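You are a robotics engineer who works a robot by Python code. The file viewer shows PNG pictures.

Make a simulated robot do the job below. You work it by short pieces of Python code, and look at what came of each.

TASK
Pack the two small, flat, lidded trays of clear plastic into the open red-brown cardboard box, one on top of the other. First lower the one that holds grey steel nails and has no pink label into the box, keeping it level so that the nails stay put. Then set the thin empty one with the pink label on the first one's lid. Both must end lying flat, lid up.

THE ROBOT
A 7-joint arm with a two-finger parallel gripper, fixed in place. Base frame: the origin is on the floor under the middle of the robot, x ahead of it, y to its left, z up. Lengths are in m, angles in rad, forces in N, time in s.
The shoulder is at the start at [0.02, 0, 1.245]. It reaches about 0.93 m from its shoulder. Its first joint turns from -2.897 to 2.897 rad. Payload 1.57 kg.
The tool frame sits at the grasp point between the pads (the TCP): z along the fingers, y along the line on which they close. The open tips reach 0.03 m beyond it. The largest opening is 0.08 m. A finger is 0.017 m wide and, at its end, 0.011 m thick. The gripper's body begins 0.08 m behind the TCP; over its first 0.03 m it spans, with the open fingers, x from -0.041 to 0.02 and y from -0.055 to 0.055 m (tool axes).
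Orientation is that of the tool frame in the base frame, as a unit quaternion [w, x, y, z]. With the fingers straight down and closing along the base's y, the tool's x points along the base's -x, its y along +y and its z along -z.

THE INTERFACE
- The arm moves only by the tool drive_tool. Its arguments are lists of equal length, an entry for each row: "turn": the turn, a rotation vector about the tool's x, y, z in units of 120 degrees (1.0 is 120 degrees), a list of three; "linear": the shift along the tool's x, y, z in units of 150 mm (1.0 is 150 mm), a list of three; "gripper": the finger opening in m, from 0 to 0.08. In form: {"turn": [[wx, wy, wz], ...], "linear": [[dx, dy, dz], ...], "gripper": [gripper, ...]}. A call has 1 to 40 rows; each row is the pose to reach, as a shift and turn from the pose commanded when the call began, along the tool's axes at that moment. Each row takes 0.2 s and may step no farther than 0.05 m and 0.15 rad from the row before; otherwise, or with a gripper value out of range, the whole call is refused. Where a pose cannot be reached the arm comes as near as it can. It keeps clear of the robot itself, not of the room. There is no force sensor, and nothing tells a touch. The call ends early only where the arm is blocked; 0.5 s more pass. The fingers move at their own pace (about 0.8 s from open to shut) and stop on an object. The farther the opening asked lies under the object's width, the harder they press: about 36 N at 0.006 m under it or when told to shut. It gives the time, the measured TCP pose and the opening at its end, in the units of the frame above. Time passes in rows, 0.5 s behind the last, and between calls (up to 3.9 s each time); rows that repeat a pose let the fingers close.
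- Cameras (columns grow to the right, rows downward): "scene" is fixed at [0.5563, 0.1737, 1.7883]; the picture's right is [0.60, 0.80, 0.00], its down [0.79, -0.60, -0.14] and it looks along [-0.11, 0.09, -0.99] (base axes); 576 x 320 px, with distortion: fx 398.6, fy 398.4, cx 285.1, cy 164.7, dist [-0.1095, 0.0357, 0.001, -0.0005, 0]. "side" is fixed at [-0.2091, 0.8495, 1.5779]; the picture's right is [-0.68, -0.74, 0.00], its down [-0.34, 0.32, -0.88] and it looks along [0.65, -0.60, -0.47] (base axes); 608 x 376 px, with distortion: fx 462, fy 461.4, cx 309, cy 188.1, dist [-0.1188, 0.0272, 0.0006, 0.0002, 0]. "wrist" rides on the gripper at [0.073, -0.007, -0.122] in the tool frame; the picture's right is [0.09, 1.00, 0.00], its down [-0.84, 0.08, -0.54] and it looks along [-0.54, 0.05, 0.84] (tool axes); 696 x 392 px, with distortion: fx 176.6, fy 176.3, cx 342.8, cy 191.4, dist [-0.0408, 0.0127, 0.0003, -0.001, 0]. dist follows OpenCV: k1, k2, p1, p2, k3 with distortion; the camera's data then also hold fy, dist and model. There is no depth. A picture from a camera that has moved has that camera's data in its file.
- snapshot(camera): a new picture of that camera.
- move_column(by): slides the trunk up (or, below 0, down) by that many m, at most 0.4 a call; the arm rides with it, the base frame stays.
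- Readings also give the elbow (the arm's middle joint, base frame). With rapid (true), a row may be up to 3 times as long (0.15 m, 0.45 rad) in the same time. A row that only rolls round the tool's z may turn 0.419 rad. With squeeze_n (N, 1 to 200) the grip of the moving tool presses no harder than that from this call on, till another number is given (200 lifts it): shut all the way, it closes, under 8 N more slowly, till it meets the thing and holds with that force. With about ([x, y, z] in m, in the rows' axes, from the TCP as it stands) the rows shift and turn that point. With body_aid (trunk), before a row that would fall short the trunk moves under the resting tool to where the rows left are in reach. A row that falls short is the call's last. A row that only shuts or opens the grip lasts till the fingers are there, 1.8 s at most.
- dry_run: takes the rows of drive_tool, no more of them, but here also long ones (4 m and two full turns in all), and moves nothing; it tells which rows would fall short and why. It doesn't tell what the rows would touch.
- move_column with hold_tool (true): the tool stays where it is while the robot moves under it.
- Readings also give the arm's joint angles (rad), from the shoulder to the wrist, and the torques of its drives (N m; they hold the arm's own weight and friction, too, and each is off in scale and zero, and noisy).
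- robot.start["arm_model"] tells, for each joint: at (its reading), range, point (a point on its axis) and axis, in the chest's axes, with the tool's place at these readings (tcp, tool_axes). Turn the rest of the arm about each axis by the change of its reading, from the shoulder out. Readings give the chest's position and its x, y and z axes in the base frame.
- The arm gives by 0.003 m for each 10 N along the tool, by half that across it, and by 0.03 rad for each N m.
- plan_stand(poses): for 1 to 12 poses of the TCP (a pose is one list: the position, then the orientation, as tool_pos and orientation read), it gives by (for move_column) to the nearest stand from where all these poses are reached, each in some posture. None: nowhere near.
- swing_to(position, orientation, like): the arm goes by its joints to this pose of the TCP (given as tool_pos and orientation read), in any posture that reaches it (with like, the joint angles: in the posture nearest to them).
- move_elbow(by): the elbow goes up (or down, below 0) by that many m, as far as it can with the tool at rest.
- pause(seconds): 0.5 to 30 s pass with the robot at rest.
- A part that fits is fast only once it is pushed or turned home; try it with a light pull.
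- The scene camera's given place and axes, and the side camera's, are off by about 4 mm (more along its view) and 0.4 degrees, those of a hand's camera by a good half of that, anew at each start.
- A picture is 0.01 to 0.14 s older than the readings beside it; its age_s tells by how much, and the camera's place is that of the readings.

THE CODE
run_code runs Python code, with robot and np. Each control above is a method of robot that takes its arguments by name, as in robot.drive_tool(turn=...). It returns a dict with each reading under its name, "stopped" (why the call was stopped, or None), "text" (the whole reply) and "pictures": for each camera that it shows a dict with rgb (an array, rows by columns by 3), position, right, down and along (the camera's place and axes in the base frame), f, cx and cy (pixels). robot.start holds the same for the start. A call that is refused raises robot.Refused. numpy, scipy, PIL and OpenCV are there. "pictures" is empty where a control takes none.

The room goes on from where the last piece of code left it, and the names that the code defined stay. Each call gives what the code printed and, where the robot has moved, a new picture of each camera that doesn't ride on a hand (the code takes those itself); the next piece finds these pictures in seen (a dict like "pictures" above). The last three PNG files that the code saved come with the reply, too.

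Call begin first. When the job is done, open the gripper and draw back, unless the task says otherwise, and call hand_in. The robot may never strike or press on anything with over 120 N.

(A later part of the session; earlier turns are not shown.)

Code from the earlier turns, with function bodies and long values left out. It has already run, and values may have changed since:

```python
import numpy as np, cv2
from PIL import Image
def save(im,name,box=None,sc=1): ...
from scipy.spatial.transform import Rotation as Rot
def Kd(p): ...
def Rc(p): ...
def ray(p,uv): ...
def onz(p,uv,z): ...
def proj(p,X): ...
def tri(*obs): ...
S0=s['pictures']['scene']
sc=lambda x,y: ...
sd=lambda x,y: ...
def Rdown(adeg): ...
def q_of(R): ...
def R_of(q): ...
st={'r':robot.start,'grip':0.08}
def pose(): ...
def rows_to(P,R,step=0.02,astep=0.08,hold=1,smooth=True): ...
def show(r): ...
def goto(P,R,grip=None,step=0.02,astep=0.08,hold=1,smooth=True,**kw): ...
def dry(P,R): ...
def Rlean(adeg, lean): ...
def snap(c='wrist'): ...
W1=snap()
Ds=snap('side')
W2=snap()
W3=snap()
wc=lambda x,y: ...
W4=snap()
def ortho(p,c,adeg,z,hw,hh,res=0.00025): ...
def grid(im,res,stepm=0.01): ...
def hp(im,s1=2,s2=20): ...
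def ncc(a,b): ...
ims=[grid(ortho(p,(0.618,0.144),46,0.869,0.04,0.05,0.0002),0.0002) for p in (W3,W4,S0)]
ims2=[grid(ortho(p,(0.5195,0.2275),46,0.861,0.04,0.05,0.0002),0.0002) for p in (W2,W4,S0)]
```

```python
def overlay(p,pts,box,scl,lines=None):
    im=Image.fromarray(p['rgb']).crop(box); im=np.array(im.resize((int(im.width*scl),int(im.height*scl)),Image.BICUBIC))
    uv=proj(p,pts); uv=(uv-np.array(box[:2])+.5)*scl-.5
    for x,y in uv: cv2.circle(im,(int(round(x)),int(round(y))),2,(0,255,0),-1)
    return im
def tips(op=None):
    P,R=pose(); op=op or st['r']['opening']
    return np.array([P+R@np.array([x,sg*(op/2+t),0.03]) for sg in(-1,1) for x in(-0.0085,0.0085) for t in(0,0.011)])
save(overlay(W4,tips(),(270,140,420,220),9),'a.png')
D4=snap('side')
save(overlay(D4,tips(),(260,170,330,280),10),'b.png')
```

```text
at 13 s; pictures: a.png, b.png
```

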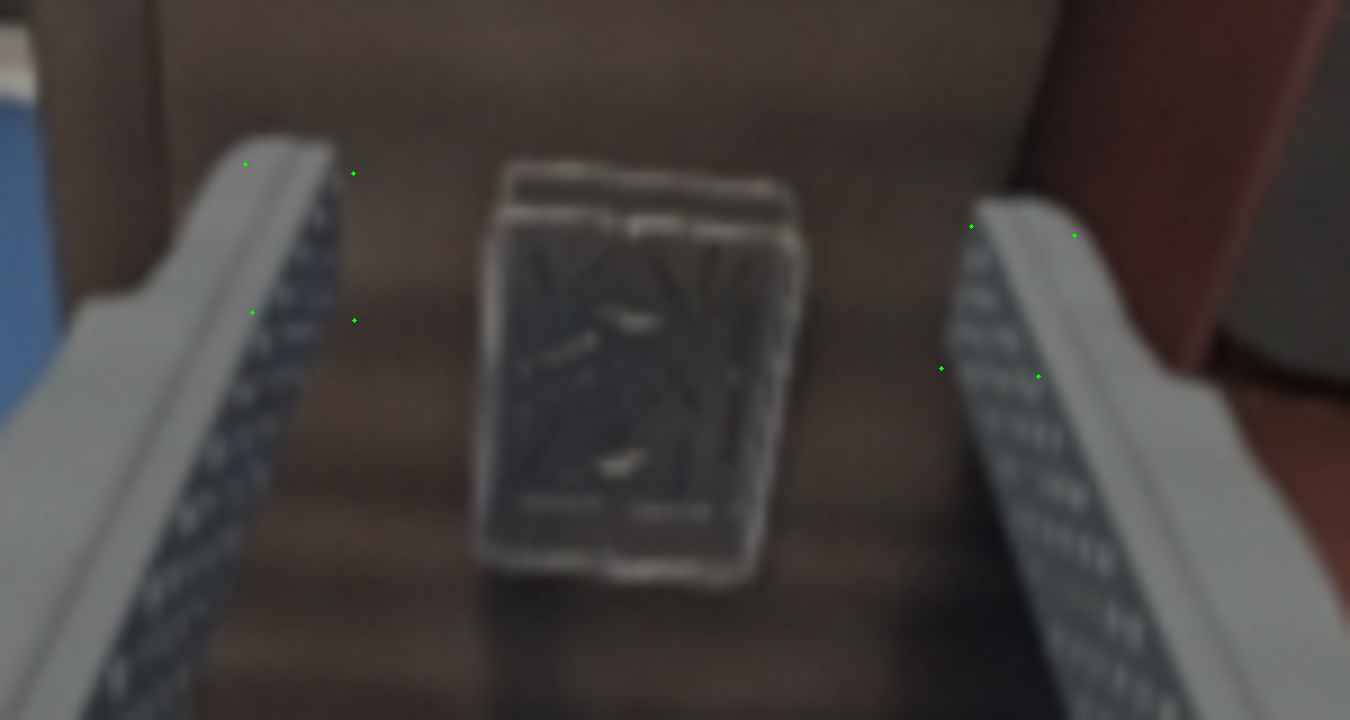

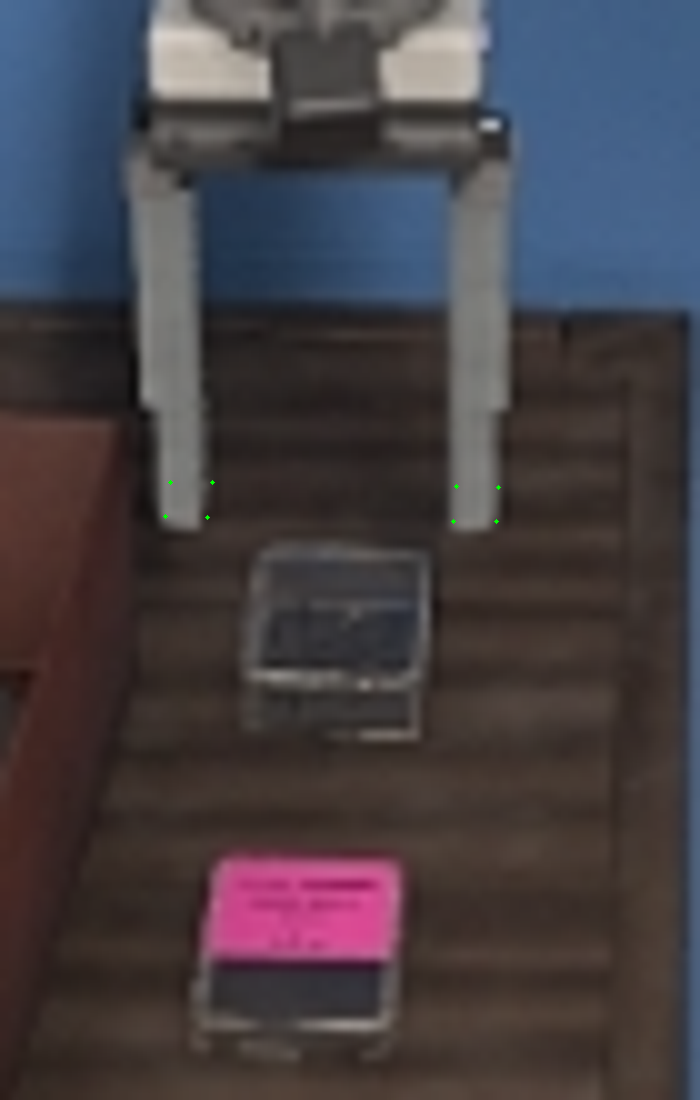

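```python
views=[W1,W2,W4]
for P,R in [([0.52,0.24,0.99],Rlean(46,22)),([0.52,0.24,0.99],Rlean(46,-22)),([0.53,0.25,0.99],Rdown(136)),([0.52,0.24,0.99],Rlean(136,22)),([0.52,0.24,0.99],Rdown(46)),([0.51,0.23,0.99],Rdown(-35))]:
    if 'every row' not in dry(P,R): print('skip',P); continue
    goto(P,R,step=0.03,astep=0.12,hold=2); views.append(snap())
save(np.vstack([np.hstack([v['rgb'][:280,150:550] for v in views[i:i+3]]) for i in (3,6)]),'a.png',None,1.2)
```

```text
t 14.2 pos [0.5206, 0.2419, 0.9914] z [ 0.2679 -0.2543 -0.9293] yaw 46.04 yz 0.0031 open 0.0642 stopped None
   q [-0.892, 0.728, -0.424, 1.616, -0.133, 0.757, 1.44] tau [0.69, -13.87, -1.09, -7.72, 0.05, -0.07, 0.0] chest [0.0007, 0.0004, 1.1456]
t 16.7 pos [0.52, 0.2388, 0.9897] z [-0.269   0.2571 -0.9282] yaw 45.99 yz -0.0021 open 0.0642 stopped None
   q [-0.316, 0.831, -0.005, 1.344, 0.367, 1.182, 0.904] tau [0.51, -16.12, 1.34, -7.47, 0.41, 0.08, 0.04] chest [0.0006, 0.0005, 1.1456]
t 21.4 pos [0.5281, 0.2491, 0.9899] z [ 0.0071 -0.0013 -1.    ] yaw 135.9 yz -0.006 open 0.0642 stopped None
   q [-0.335, 0.754, 0.187, 1.45, -0.159, 0.948, -0.237] tau [0.37, -15.56, 2.02, -8.01, 0.2, -0.06, 0.09] chest [0.0006, 0.0005, 1.1456]
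t 22.9 pos [0.5204, 0.2409, 0.9907] z [ 0.2559  0.2666 -0.9292] yaw 136.04 yz 0.0009 open 0.0642 stopped None
   q [-0.141, 0.597, 0.319, 1.829, -0.058, 0.391, -0.379] tau [0.49, -12.62, 2.66, -7.68, 0.21, -0.35, 0.07] chest [0.0006, 0.0006, 1.1456]
t 27.6 pos [0.52, 0.2404, 0.9887] z [ 0.0022  0.0056 -1.    ] yaw 46.21 yz 0.0056 open 0.0642 stopped None
   q [-0.609, 0.735, -0.248, 1.501, 0.213, 0.929, 1.061] tau [0.25, -14.92, -0.36, -8.0, 0.16, -0.1, 0.06] chest [0.0006, 0.0005, 1.1456]
t 31.7 pos [0.5103, 0.2297, 0.9889] z [-0.0054  0.0017 -1.    ] yaw -35.23 yz -0.0054 open 0.0642 stopped None
   q [-0.831, 0.771, -0.592, 1.555, 0.494, 0.97, 2.271] tau [0.3, -14.3, -2.15, -7.25, 0.17, -0.14, 0.02] chest [0.0006, 0.0005, 1.1455]
at 32 s; pictures: scene, side, a.png
```

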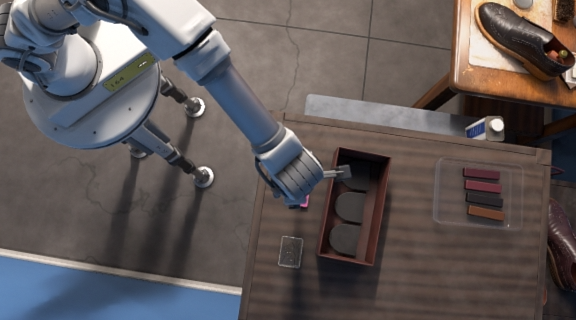

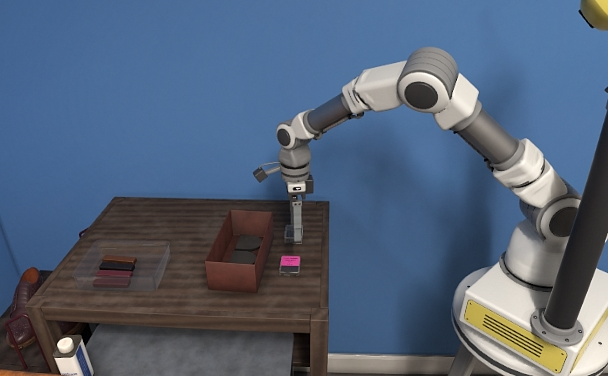

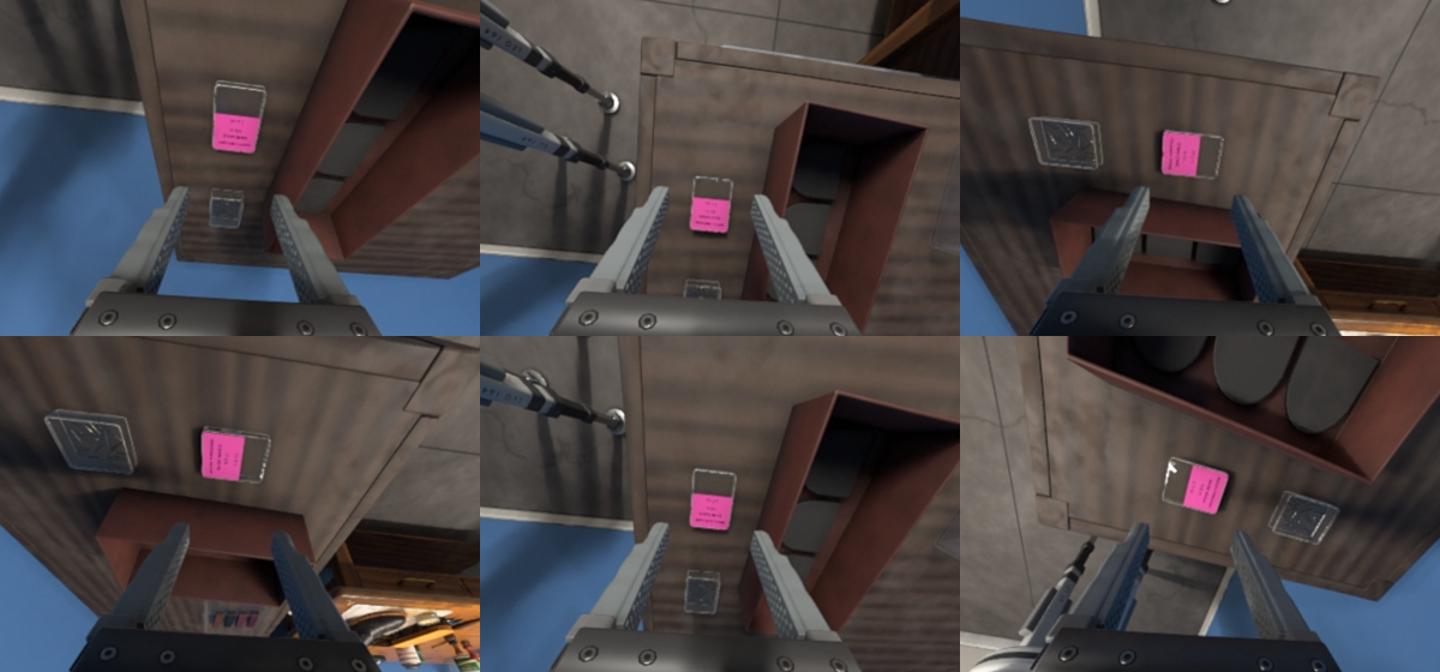

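```python
from scipy.optimize import least_squares
def corr(p,x):
    q=dict(p); R=Rc(p); q['position']=np.array(p['position'])+R@x[:3]
    R2=R@Rot.from_rotvec(x[3:6]).as_matrix(); q['right'],q['down'],q['along']=R2.T; return q
def pinkmask(p):
    im=p['rgb'].astype(float); m=(im[...,0]+im[...,2])/2-im[...,1]
    b=(m>45).astype(np.uint8); n,lab,stt,cen=cv2.connectedComponentsWithStats(b)
    uv=proj(p,[0.5255,0.236,0.861])[0]; i=1+np.argmin(np.linalg.norm(cen[1:]-uv,axis=1))
    S=6; big=cv2.resize(m,None,fx=S,fy=S,interpolation=cv2.INTER_CUBIC)
    reg=cv2.resize(cv2.dilate((lab==i).astype(np.uint8),np.ones((5,5))),None,fx=S,fy=S,interpolation=cv2.INTER_NEAREST)
    thr=np.median(m[lab==i])/2
    cs,_=cv2.findContours(((big>thr)&(reg>0)).astype(np.uint8),cv2.RETR_EXTERNAL,cv2.CHAIN_APPROX_NONE)
    c=max(cs,key=len)[:,0].astype(float); return (c+.5)/S-.5
def normpts(p,uv):
    K,d=Kd(p); n=cv2.undistortPointsIter(uv[:,None].astype(float),K,d,None,None,(3,100,1e-9))[:,0]; return np.c_[n,np.ones(len(n))]
cont=[normpts(v,pinkmask(v)) for v in views]
def plane_stats(p,n,z):
    v=n@Rc(p).T; o=np.array(p['position']); P=o+v*((z-o[2])/v[:,2:3])
    M=cv2.moments((P[:,:2]*1000).astype(np.float32)); return np.array([M['m10']/M['m00'],M['m01']/M['m00'],np.sqrt(M['m00'])])
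def res(x):
    S_=np.array([plane_stats(corr(v,x),n,x[6]) for v,n in zip(views,cont)])
    r=(S_-S_.mean(0))/np.array([0.6,0.6,0.4])
    return np.r_[r.ravel(),x[:3]/np.array([0.0025,0.0025,0.004]),x[3:6]/0.005]
x0=np.r_[np.zeros(6),0.861]
print(np.array([plane_stats(v,n,0.861) for v,n in zip(views,cont)]))
def jac(f,x,h=2e-4):
    return np.array([(f(x+h*e)-f(x-h*e))/(2*h) for e in np.eye(len(x))]).T
x=x0.copy()
for i in range(6):
    J=jac(res,x); x-=np.linalg.lstsq(J,res(x),rcond=None)[0]
print(x,np.sqrt(np.diag(np.linalg.inv(J.T@J))))
print(np.array([plane_stats(corr(v,x),n,x[6]) for v,n in zip(views,cont)]))
XC=x.copy()
```

```text
[[527.8002 232.3533  43.63  ]
 [527.9387 232.743   43.3143]
 [527.9934 234.0127  43.1188]
 [529.2502 232.9579  43.3119]
 [528.125  230.8033  43.6569]
 [530.1043 230.3427  43.1017]
 [530.014  230.2452  43.1146]
 [526.6062 233.2026  43.2614]
 [527.9639 235.7951  43.1014]]
[ 0.0009  0.0012  0.0015  0.0018  0.0041 -0.0011  0.8603] [0.001  0.0012 0.001  0.0041 0.0037 0.0029 0.001 ]
[[530.4101 232.8026  43.5188]
 [530.3888 232.8479  43.2397]
 [530.0622 234.4179  43.1331]
 [531.7252 233.1951  43.385 ]
 [530.1032 231.8381  43.5615]
 [529.5216 232.5528  43.0737]
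 [529.8605 232.6867  43.1893]
 [528.8238 233.8844  43.2316]
 [528.9008 233.7639  43.0929]]
at 32 s; pictures: none, as the robot has not moved
```

```python
def wsnap(): return corr(snap(),XC)
goto([0.52,0.24,0.99],Rdown(45.3),step=0.03,astep=0.12)
goto([0.619,0.144,0.98],Rdown(45.3),step=0.03,hold=2)
W5=wsnap()
C1,C2,C3,C4=[corr(v,XC) for v in (W1,W2,W3,W4)]
ims=[grid(ortho(p,(0.620,0.144),45.3,0.868,0.04,0.05,0.0002),0.0002) for p in (C3,corr(views[5],XC),W5)]
save(np.hstack(ims),'a.png')
for nm,o in {'pad2 near':((C1,wc(760,425)),(C2,wc(806,173))),'pad2 far':((C1,wc(742,580)),(C2,wc(779,398)),(C3,wc(1303,199))),'pad3 near':((C1,wc(739,592)),(C2,wc(773,417)),(C3,wc(1273,230))),'rim':((C1,wc(516,822)),(C2,wc(503,676)),(C3,wc(951,546)))}.items(): print(nm,tri(*o))
ims=[grid(ortho(p,(0.621,0.316),41.3,z,0.075,0.13,0.0003),0.0003) for p,z in ((C1,0.934),(C1,0.859),(C2,0.859))]
save(np.clip(255*(np.hstack(ims)/255.)**0.7,0,255).astype(np.uint8),'b.png')
```

```text
t 35.8 pos [0.5215, 0.24, 0.9923] z [ 0.0022 -0.0052 -1.    ] yaw 45.59 yz -0.0022 open 0.0642 stopped None
   q [-0.623, 0.733, -0.262, 1.496, 0.209, 0.939, 1.077] tau [0.29, -14.7, -0.27, -8.06, 0.13, -0.05, 0.02] chest [0.0006, 0.0005, 1.1455]
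t 37.7 pos [0.6171, 0.145, 0.9806] z [ 0.0026  0.0011 -1.    ] yaw 45.08 yz 0.0026 open 0.0642 stopped None
   q [-0.374, 0.908, -0.25, 1.197, 0.229, 1.061, 0.888] tau [0.97, -16.74, -0.66, -8.65, 0.12, -0.11, 0.0] chest [0.0006, 0.0006, 1.1455]
pad2 near (array([0.6204, 0.3641, 0.859 ]), [0.0004, 0.0004])
pad2 far (array([0.6679, 0.3148, 0.8606]), [0.0006, 0.0005, 0.0002])
pad3 near (array([0.6722, 0.3091, 0.8579]), [0.0002, 0.0007, 0.0005])
rim (array([0.6568, 0.1888, 0.9342]), [0.0009, 0.0007, 0.0007])
at 38 s; pictures: scene, side, a.png, b.png
```

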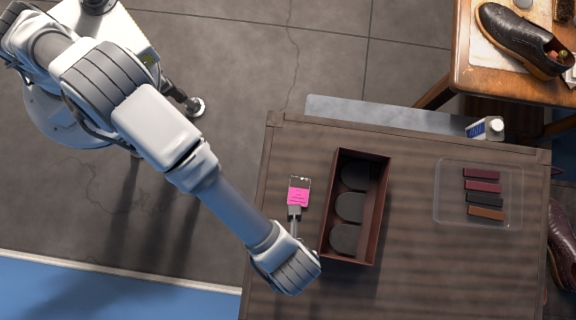

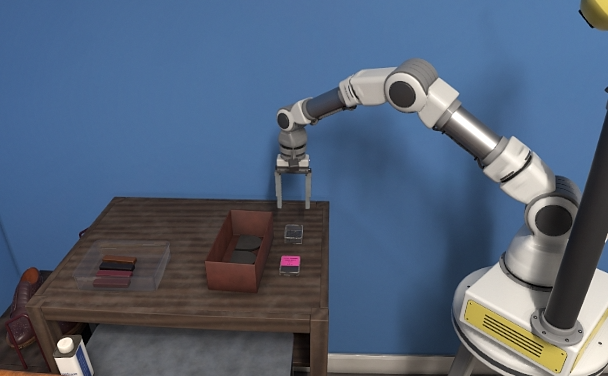

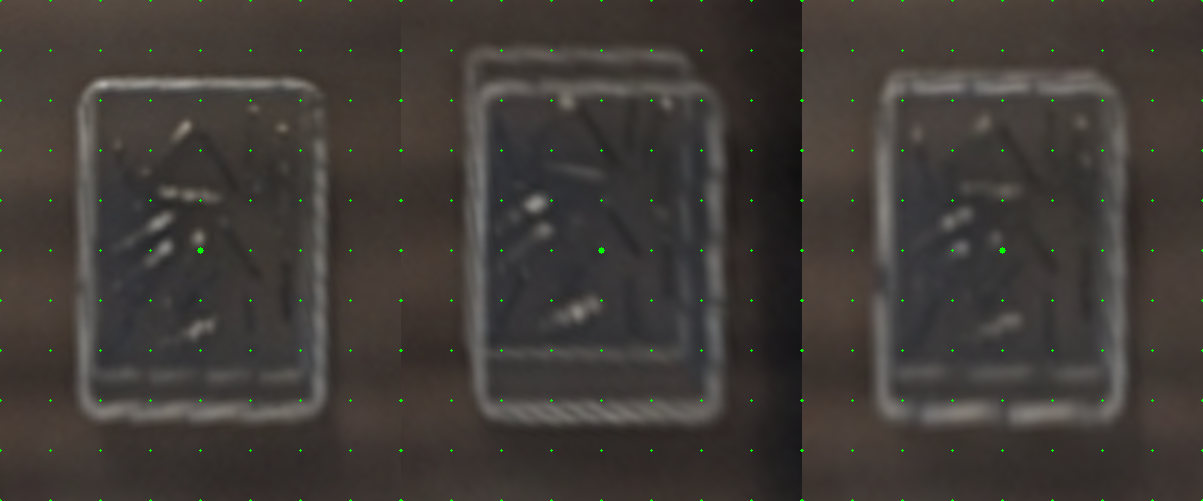

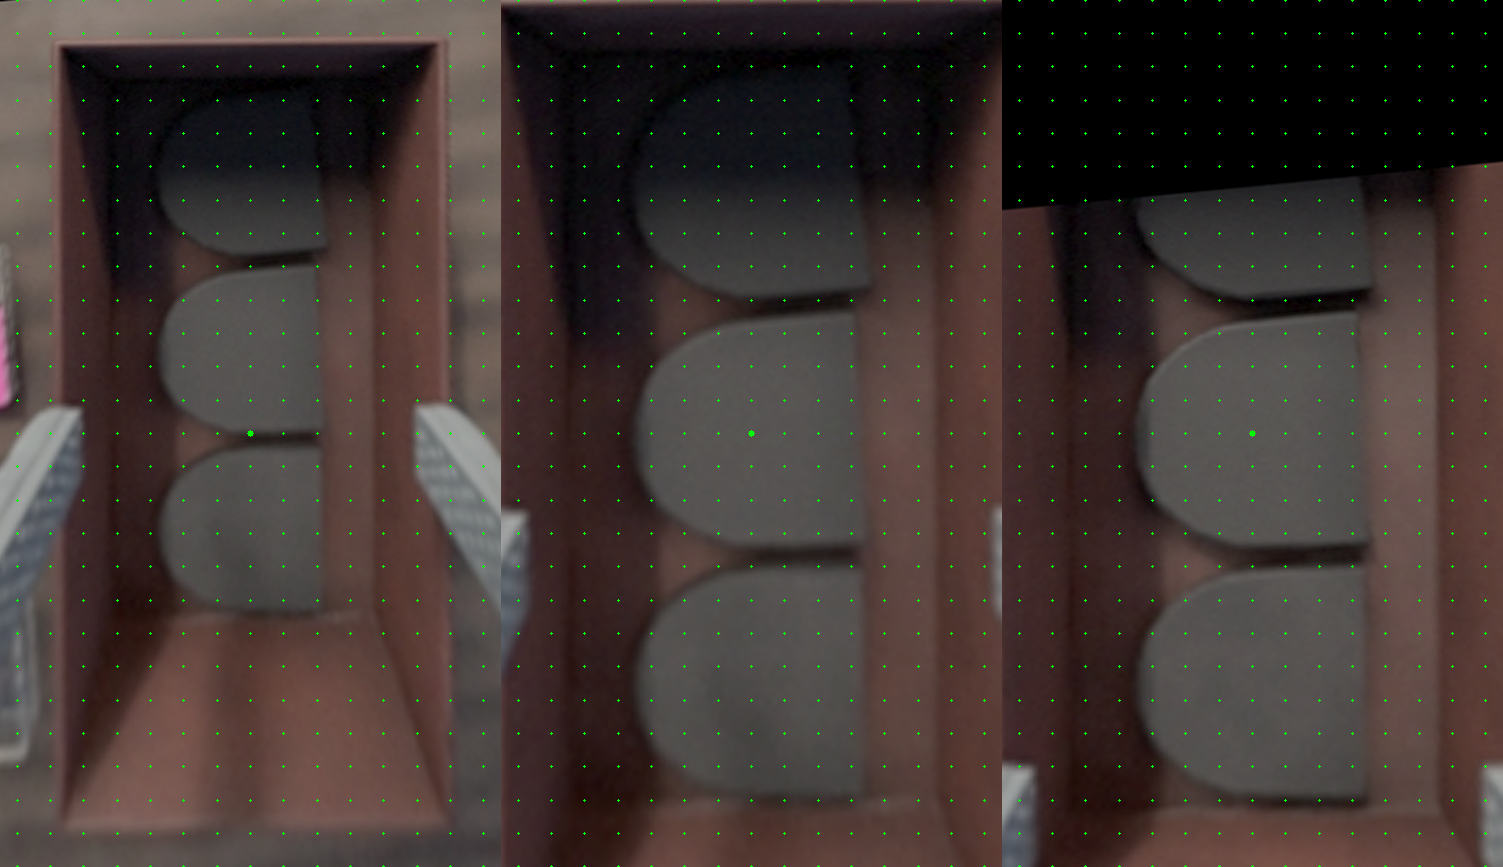

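```python
RN=Rdown(45.3)
goto([0.620,0.144,0.97],RN,hold=2)
goto([0.620,0.144,0.908],RN,step=0.012,hold=2)
W6=wsnap(); save(W6['rgb'],'a.png',(220,60,470,260),5)
save(snap('side')['rgb'],'b.png',(250,170,330,280),9)
```

```text
t 38.5 pos [0.6206, 0.1438, 0.9675] z [ 0.0026  0.0011 -1.    ] yaw 45.23 yz 0.0026 open 0.0642 stopped None
   q [-0.367, 0.934, -0.248, 1.18, 0.23, 1.052, 0.885] tau [0.45, -17.48, -0.35, -8.13, 0.18, -0.14, 0.07] chest [0.0007, 0.0005, 1.1455]
t 40.5 pos [0.6188, 0.1423, 0.9087] z [ 0.  0. -1.] yaw 45.48 yz 0.0 open 0.0642 stopped None
   q [-0.36, 1.021, -0.23, 1.199, 0.241, 0.949, 0.873] tau [0.06, -18.18, -0.46, -8.1, 0.18, -0.04, 0.08] chest [0.0006, 0.0005, 1.1455]
at 41 s; pictures: scene, side, a.png, b.png
```

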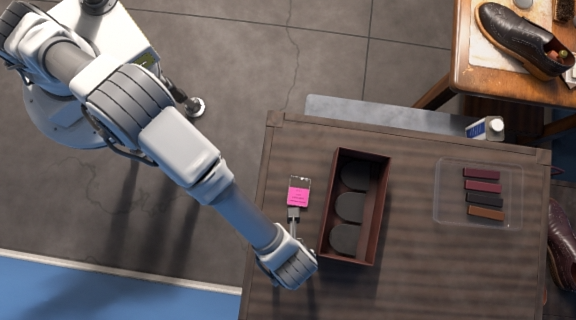

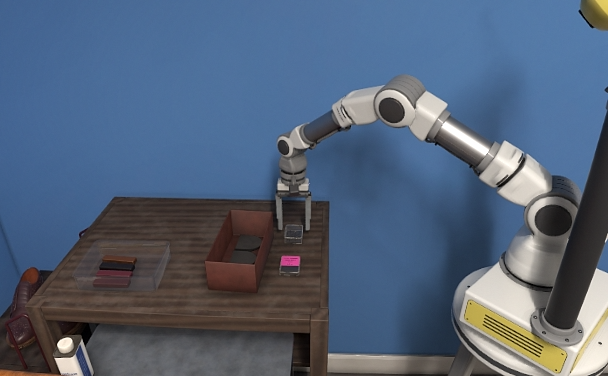

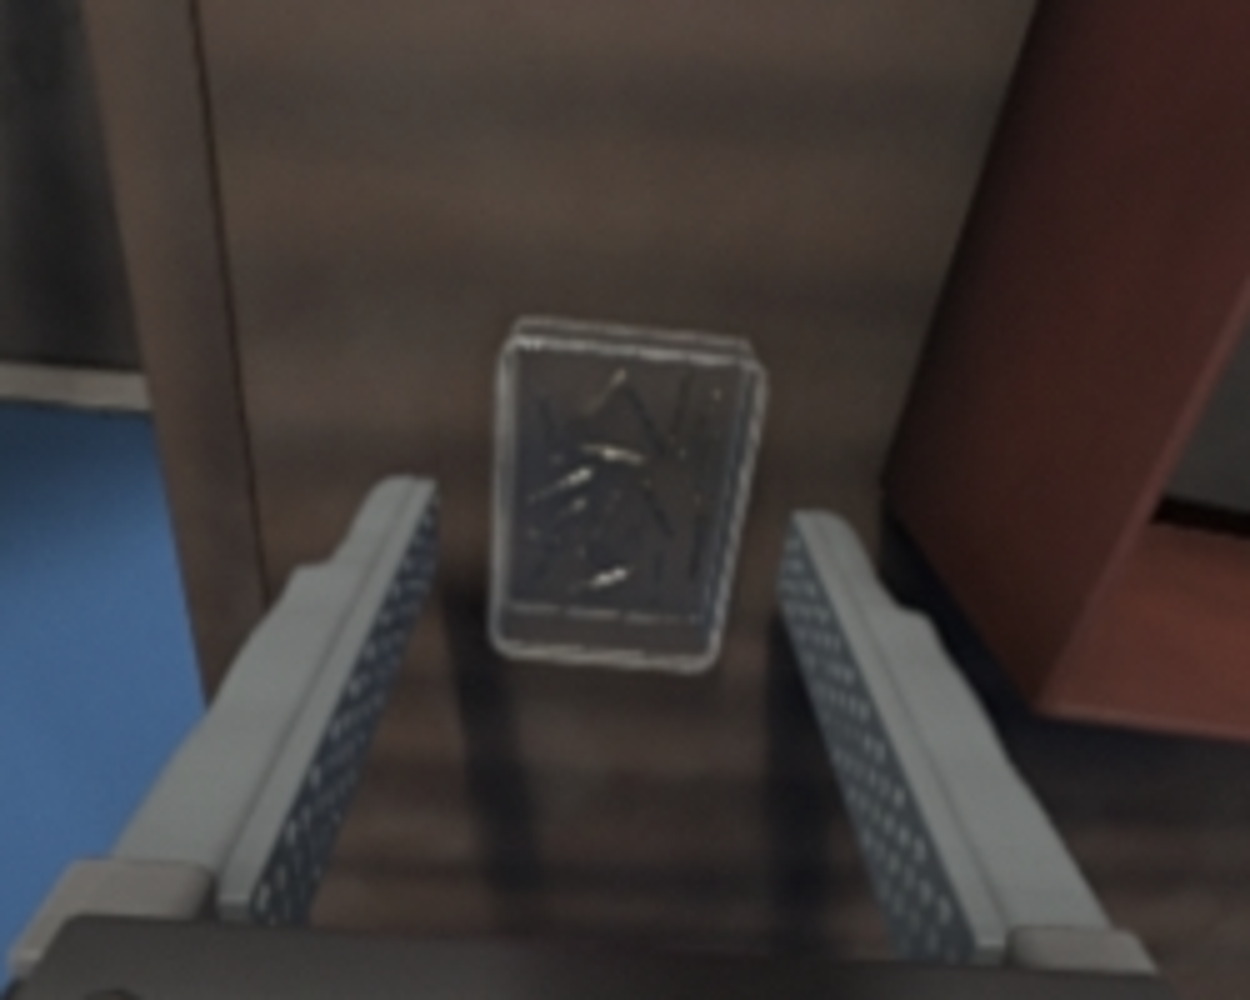

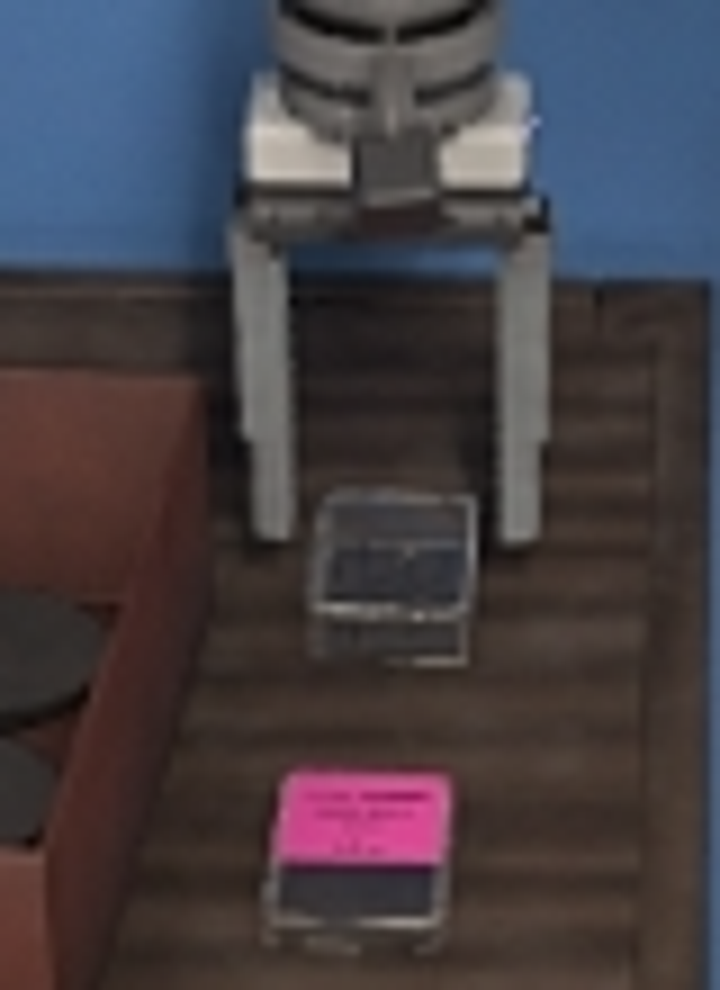

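```python
st['cmd']=(np.array([0.6194,0.1431,0.9083]),Rdown(45.4))
def meas():
    r=st['r']; return np.array(r['tool_pos'],float),R_of(r['orientation'])
def pose(): return st['cmd']
_goto=goto
def goto(P,R,grip=None,gain=0.25,**kw):
    r=_goto(P,R,grip,**kw)
    Pm,Rm=meas(); P=np.array(P,float)
    if r['stopped']: st['cmd']=(Pm,Rm); print(r['text'])
    else:
        w=Rot.from_matrix(R.T@Rm).as_rotvec()
        st['cmd']=(P+gain*(Pm-P),R@Rot.from_rotvec(gain*w).as_matrix())
    return r
def grip(g,n=1,**kw):
    st['grip']=g
    r=robot.drive_tool(turn=[[0,0,0]]*n,linear=[[0,0,0]]*n,gripper=[g]*n,**kw); st['r']=r; show(r); return r
goto([0.620,0.144,0.881],RN,step=0.007,hold=2)
W7=wsnap(); save(W7['rgb'],'a.png',(220,60,470,260),5)
save(snap('side')['rgb'],'b.png',(260,200,330,260),14)
save(grid(ortho(W7,meas()[0],45.3,0.868,0.05,0.05,0.0002),0.0002),'c.png')
```

```text
t 42.2 pos [0.6205, 0.1452, 0.8815] z [ 0.  0. -1.] yaw 45.48 yz 0.0 open 0.0642 stopped None
   q [-0.358, 1.07, -0.223, 1.187, 0.248, 0.913, 0.873] tau [0.31, -18.4, -0.38, -7.49, 0.19, -0.09, 0.06] chest [0.0006, 0.0005, 1.1455]
at 42 s; pictures: scene, side, a.png, b.png, c.png
```

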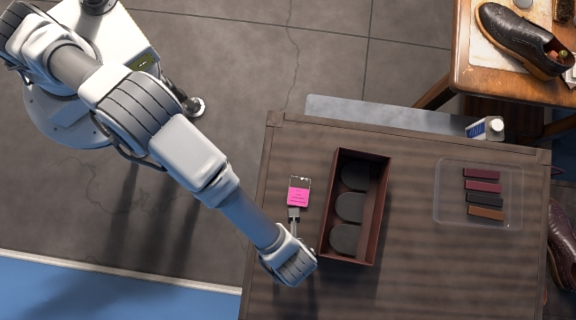

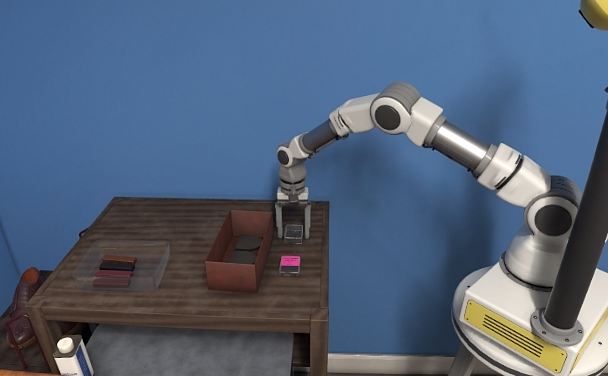

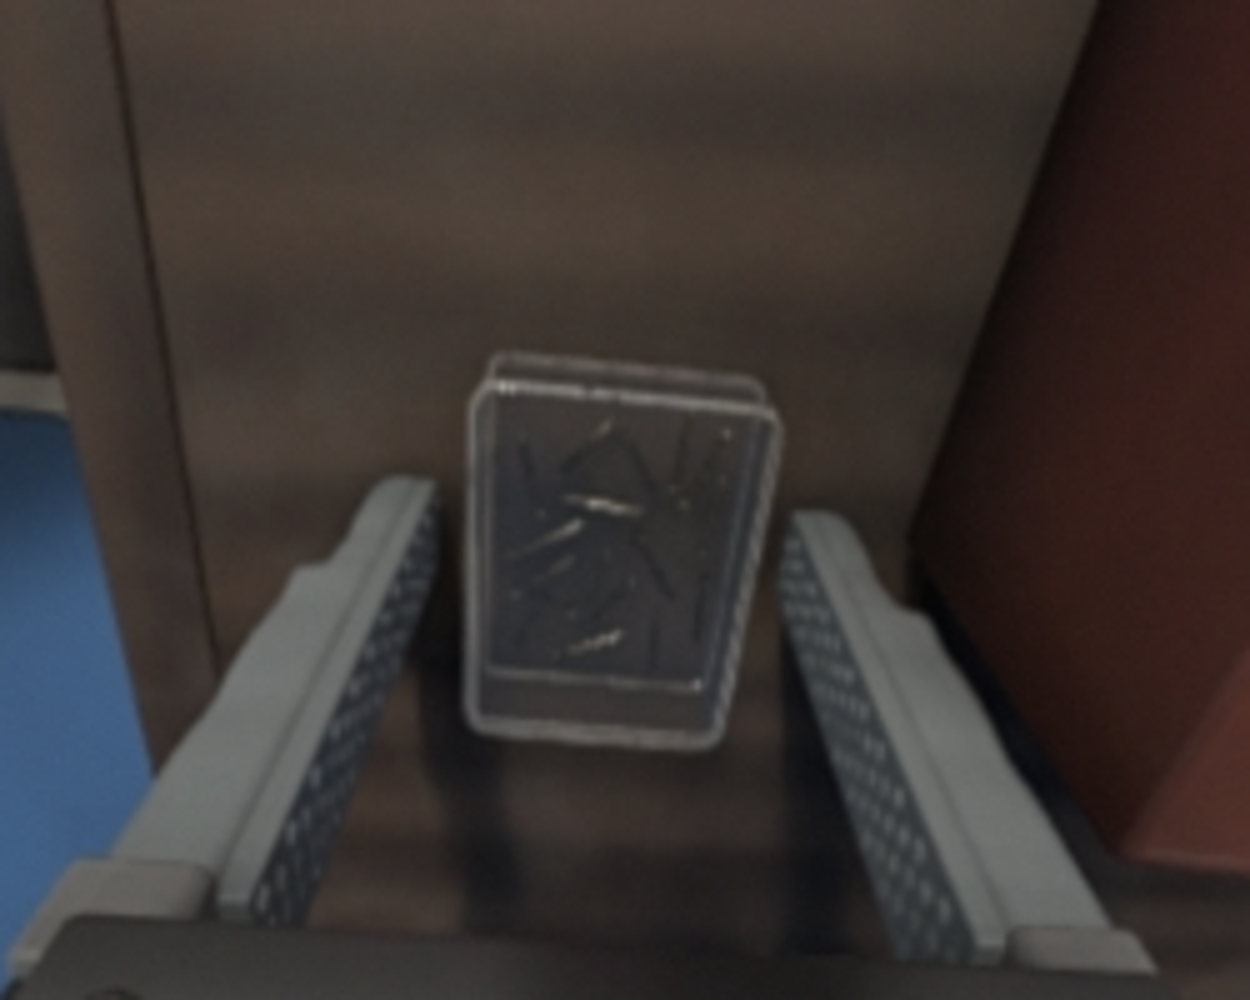

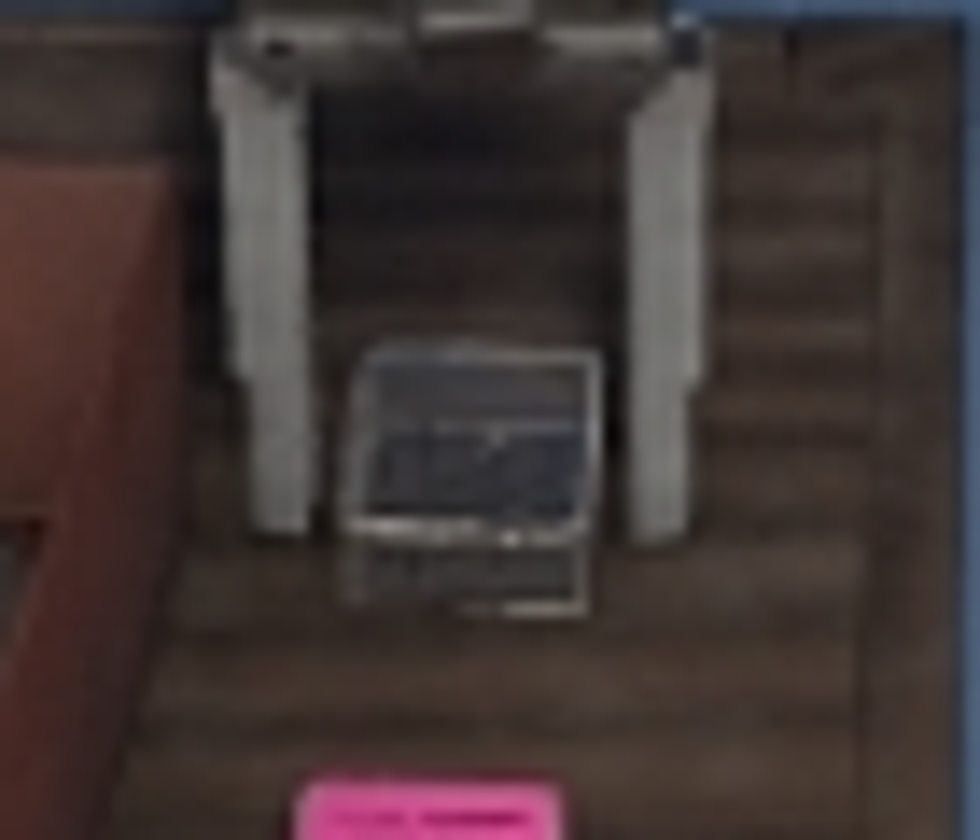

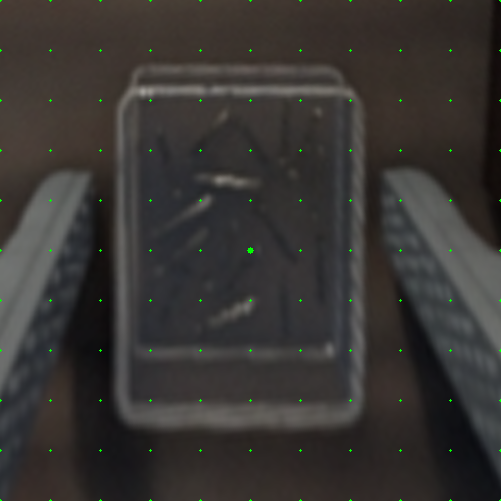

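```python
goto([0.620,0.1428,0.8805],RN,step=0.005,hold=1)
grip(0.0,n=8,squeeze_n=12)
PG1=meas()
W8=wsnap(); save(W8['rgb'],'a.png',(220,60,470,260),5)
save(snap('side')['rgb'],'b.png',(260,200,330,260),14)
```

```text
t 42.8 pos [0.6204, 0.1422, 0.8813] z [ 0.  0. -1.] yaw 45.48 yz 0.0 open 0.0642 stopped None
   q [-0.354, 1.07, -0.223, 1.189, 0.248, 0.909, 0.869] tau [0.54, -17.81, -0.2, -7.25, 0.2, -0.18, 0.02] chest [0.0006, 0.0005, 1.1455]
t 45.8 pos [0.6203, 0.1423, 0.8818] z [ 0.  0. -1.] yaw 45.48 yz 0.0 open 0.0484 stopped None
   q [-0.354, 1.07, -0.223, 1.189, 0.248, 0.909, 0.869] tau [0.34, -17.97, -0.41, -7.6, 0.18, -0.11, 0.05] chest [0.0006, 0.0005, 1.1455]
at 46 s; pictures: scene, side, a.png, b.png
```

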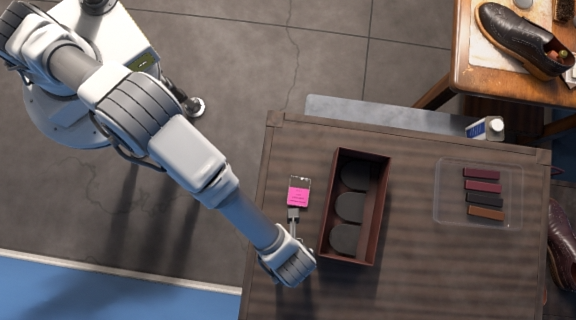

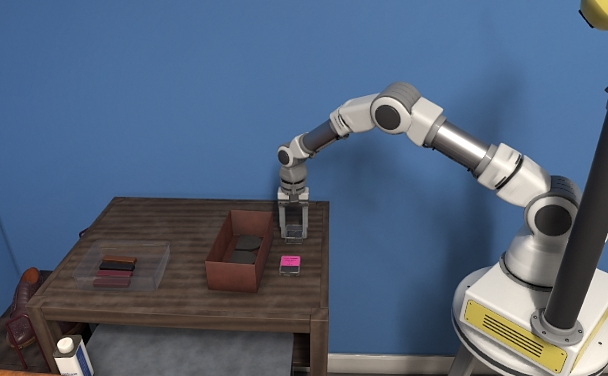

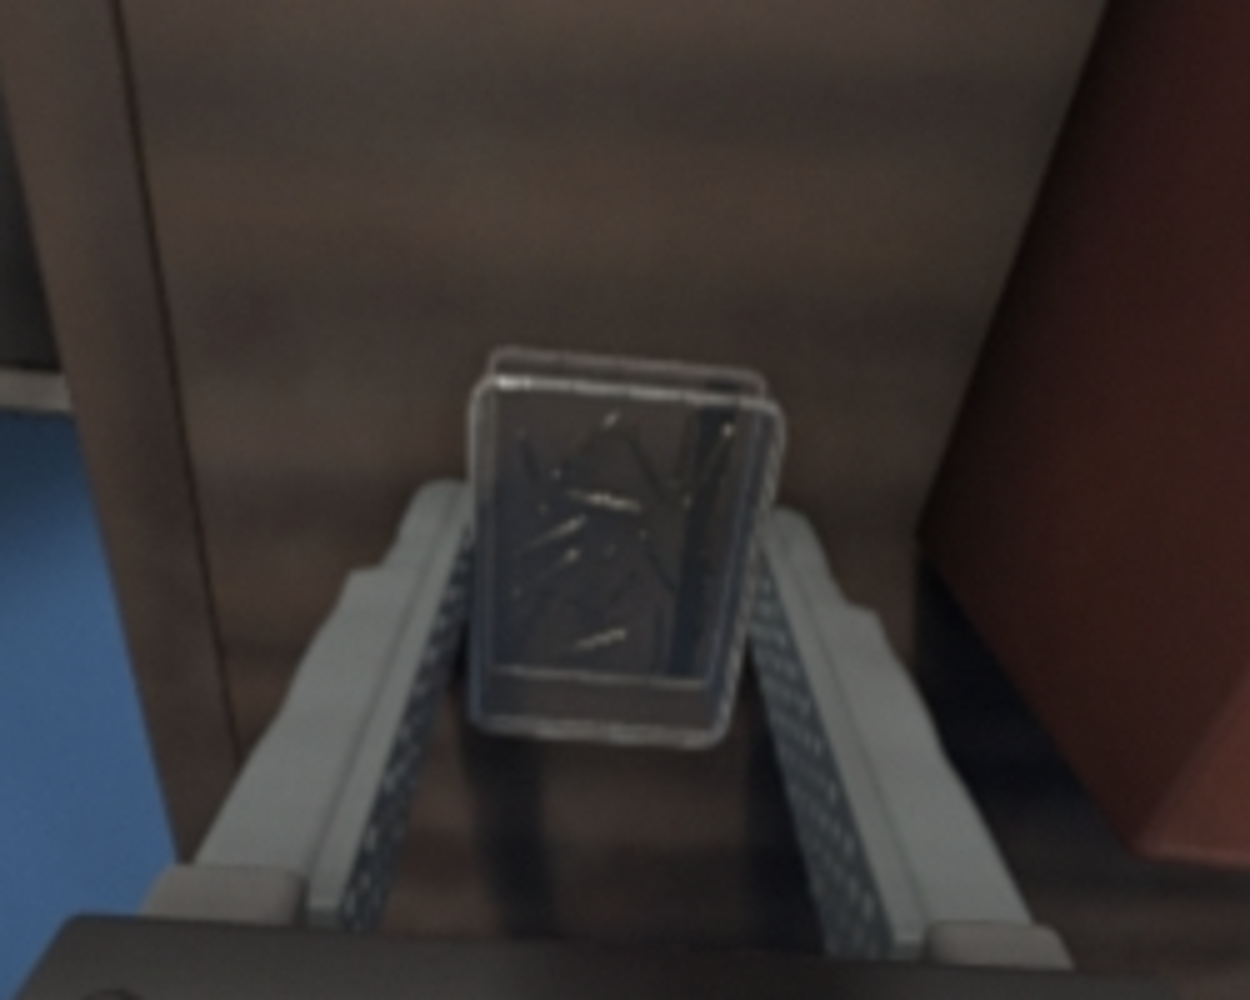

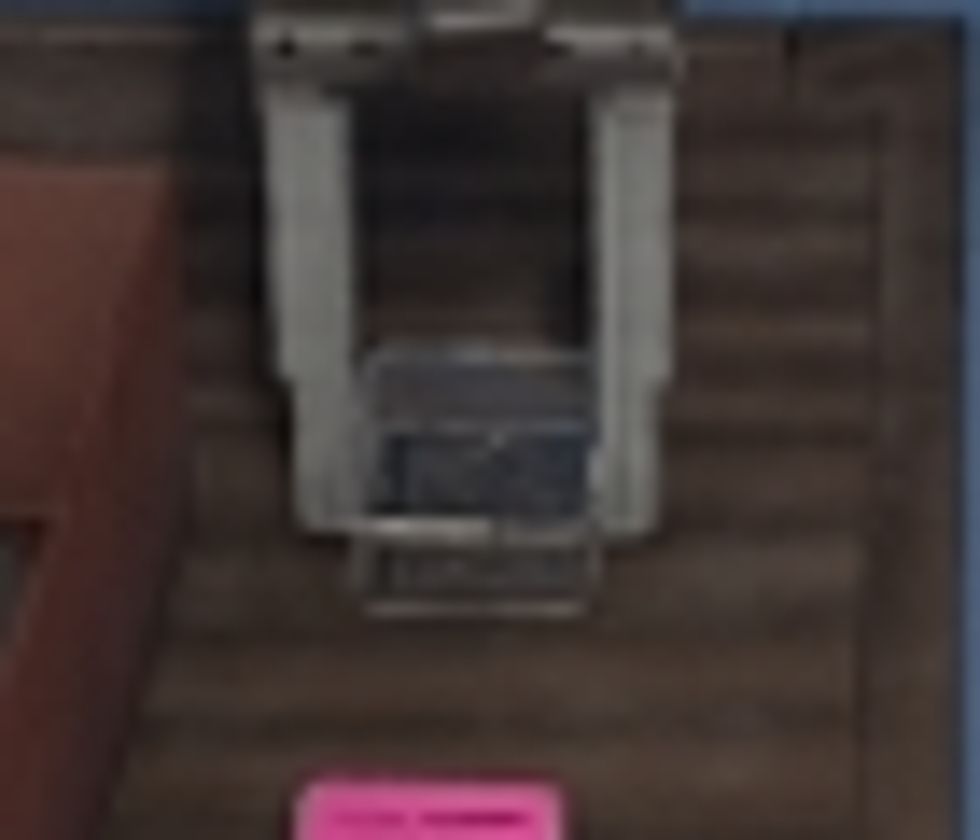

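```python
goto([0.620,0.1428,0.906],RN,step=0.005,hold=1)
W9=wsnap(); save(np.hstack([W8['rgb'][100:240,280:410],W9['rgb'][100:240,280:410]]),'a.png',None,5)
save(snap('side')['rgb'],'b.png',(260,195,330,255),14)
```

```text
t 47.7 pos [0.6201, 0.1419, 0.9062] z [ 0.  0. -1.] yaw 45.48 yz 0.0 open 0.0484 stopped None
   q [-0.358, 1.028, -0.229, 1.194, 0.241, 0.948, 0.874] tau [0.42, -17.67, -0.4, -8.26, 0.18, -0.06, 0.06] chest [0.0006, 0.0005, 1.1455]
at 48 s; pictures: scene, side, a.png, b.png
```

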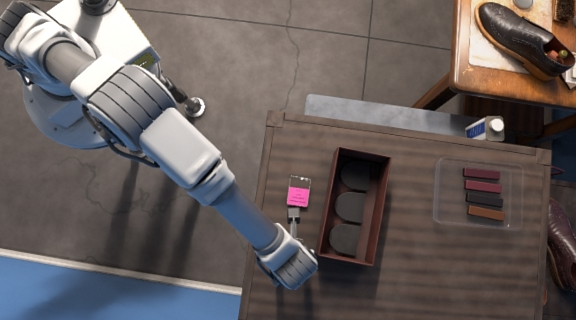

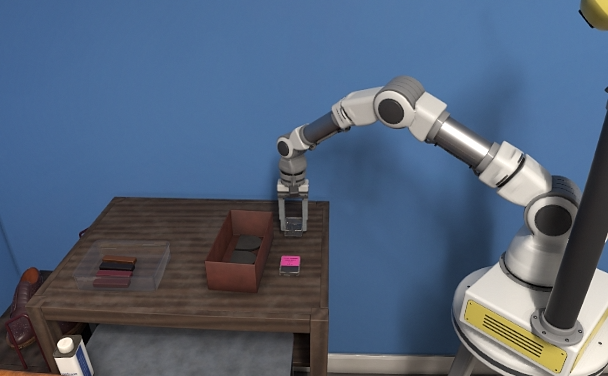

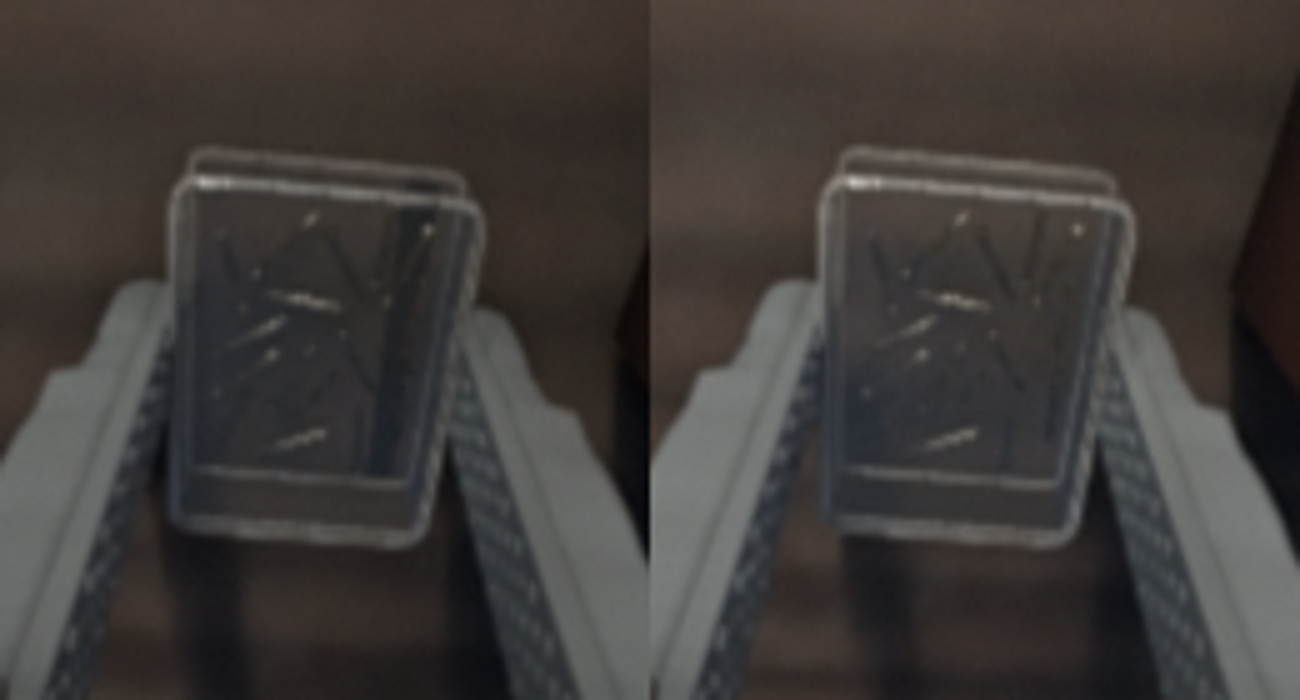

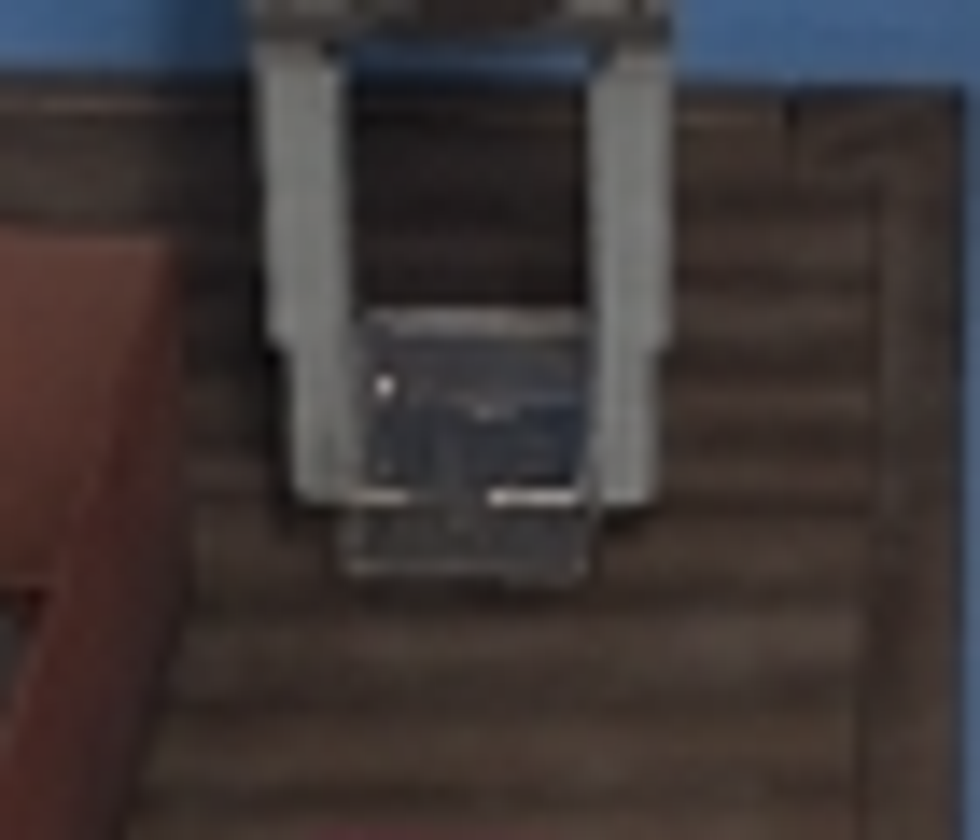

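```python
RB=Rdown(42)
PB=np.array([0.6215,0.3165])
goto([0.620,0.1428,0.995],RN,step=0.012,hold=1)
goto([*PB,0.995],RB,step=0.014,hold=2)
W10=wsnap(); save(W10['rgb'],'a.png',(200,0,500,260),4)
save(snap('side')['rgb'],'b.png',(190,160,310,300),7)
save(grid(ortho(W10,meas()[0],42,0.934,0.075,0.13,0.0003),0.0003),'c.png')
```

```text
t 50.5 pos [0.6196, 0.1426, 0.9944] z [ 0.  0. -1.] yaw 45.48 yz 0.0 open 0.0484 stopped None
   q [-0.367, 0.895, -0.248, 1.171, 0.215, 1.101, 0.888] tau [0.52, -17.89, -0.37, -8.96, 0.16, -0.02, 0.06] chest [0.0006, 0.0005, 1.1455]
t 54.9 pos [0.6234, 0.3168, 0.9959] z [-0.0057  0.0069 -1.    ] yaw 41.69 yz 0.0004 open 0.0484 stopped None
   q [-0.555, 1.157, -0.239, 0.642, 0.23, 1.361, 1.251] tau [0.45, -19.96, 0.17, -8.51, 0.19, -0.19, 0.02] chest [0.0006, 0.0005, 1.1455]
at 55 s; pictures: scene, side, a.png, b.png, c.png
```

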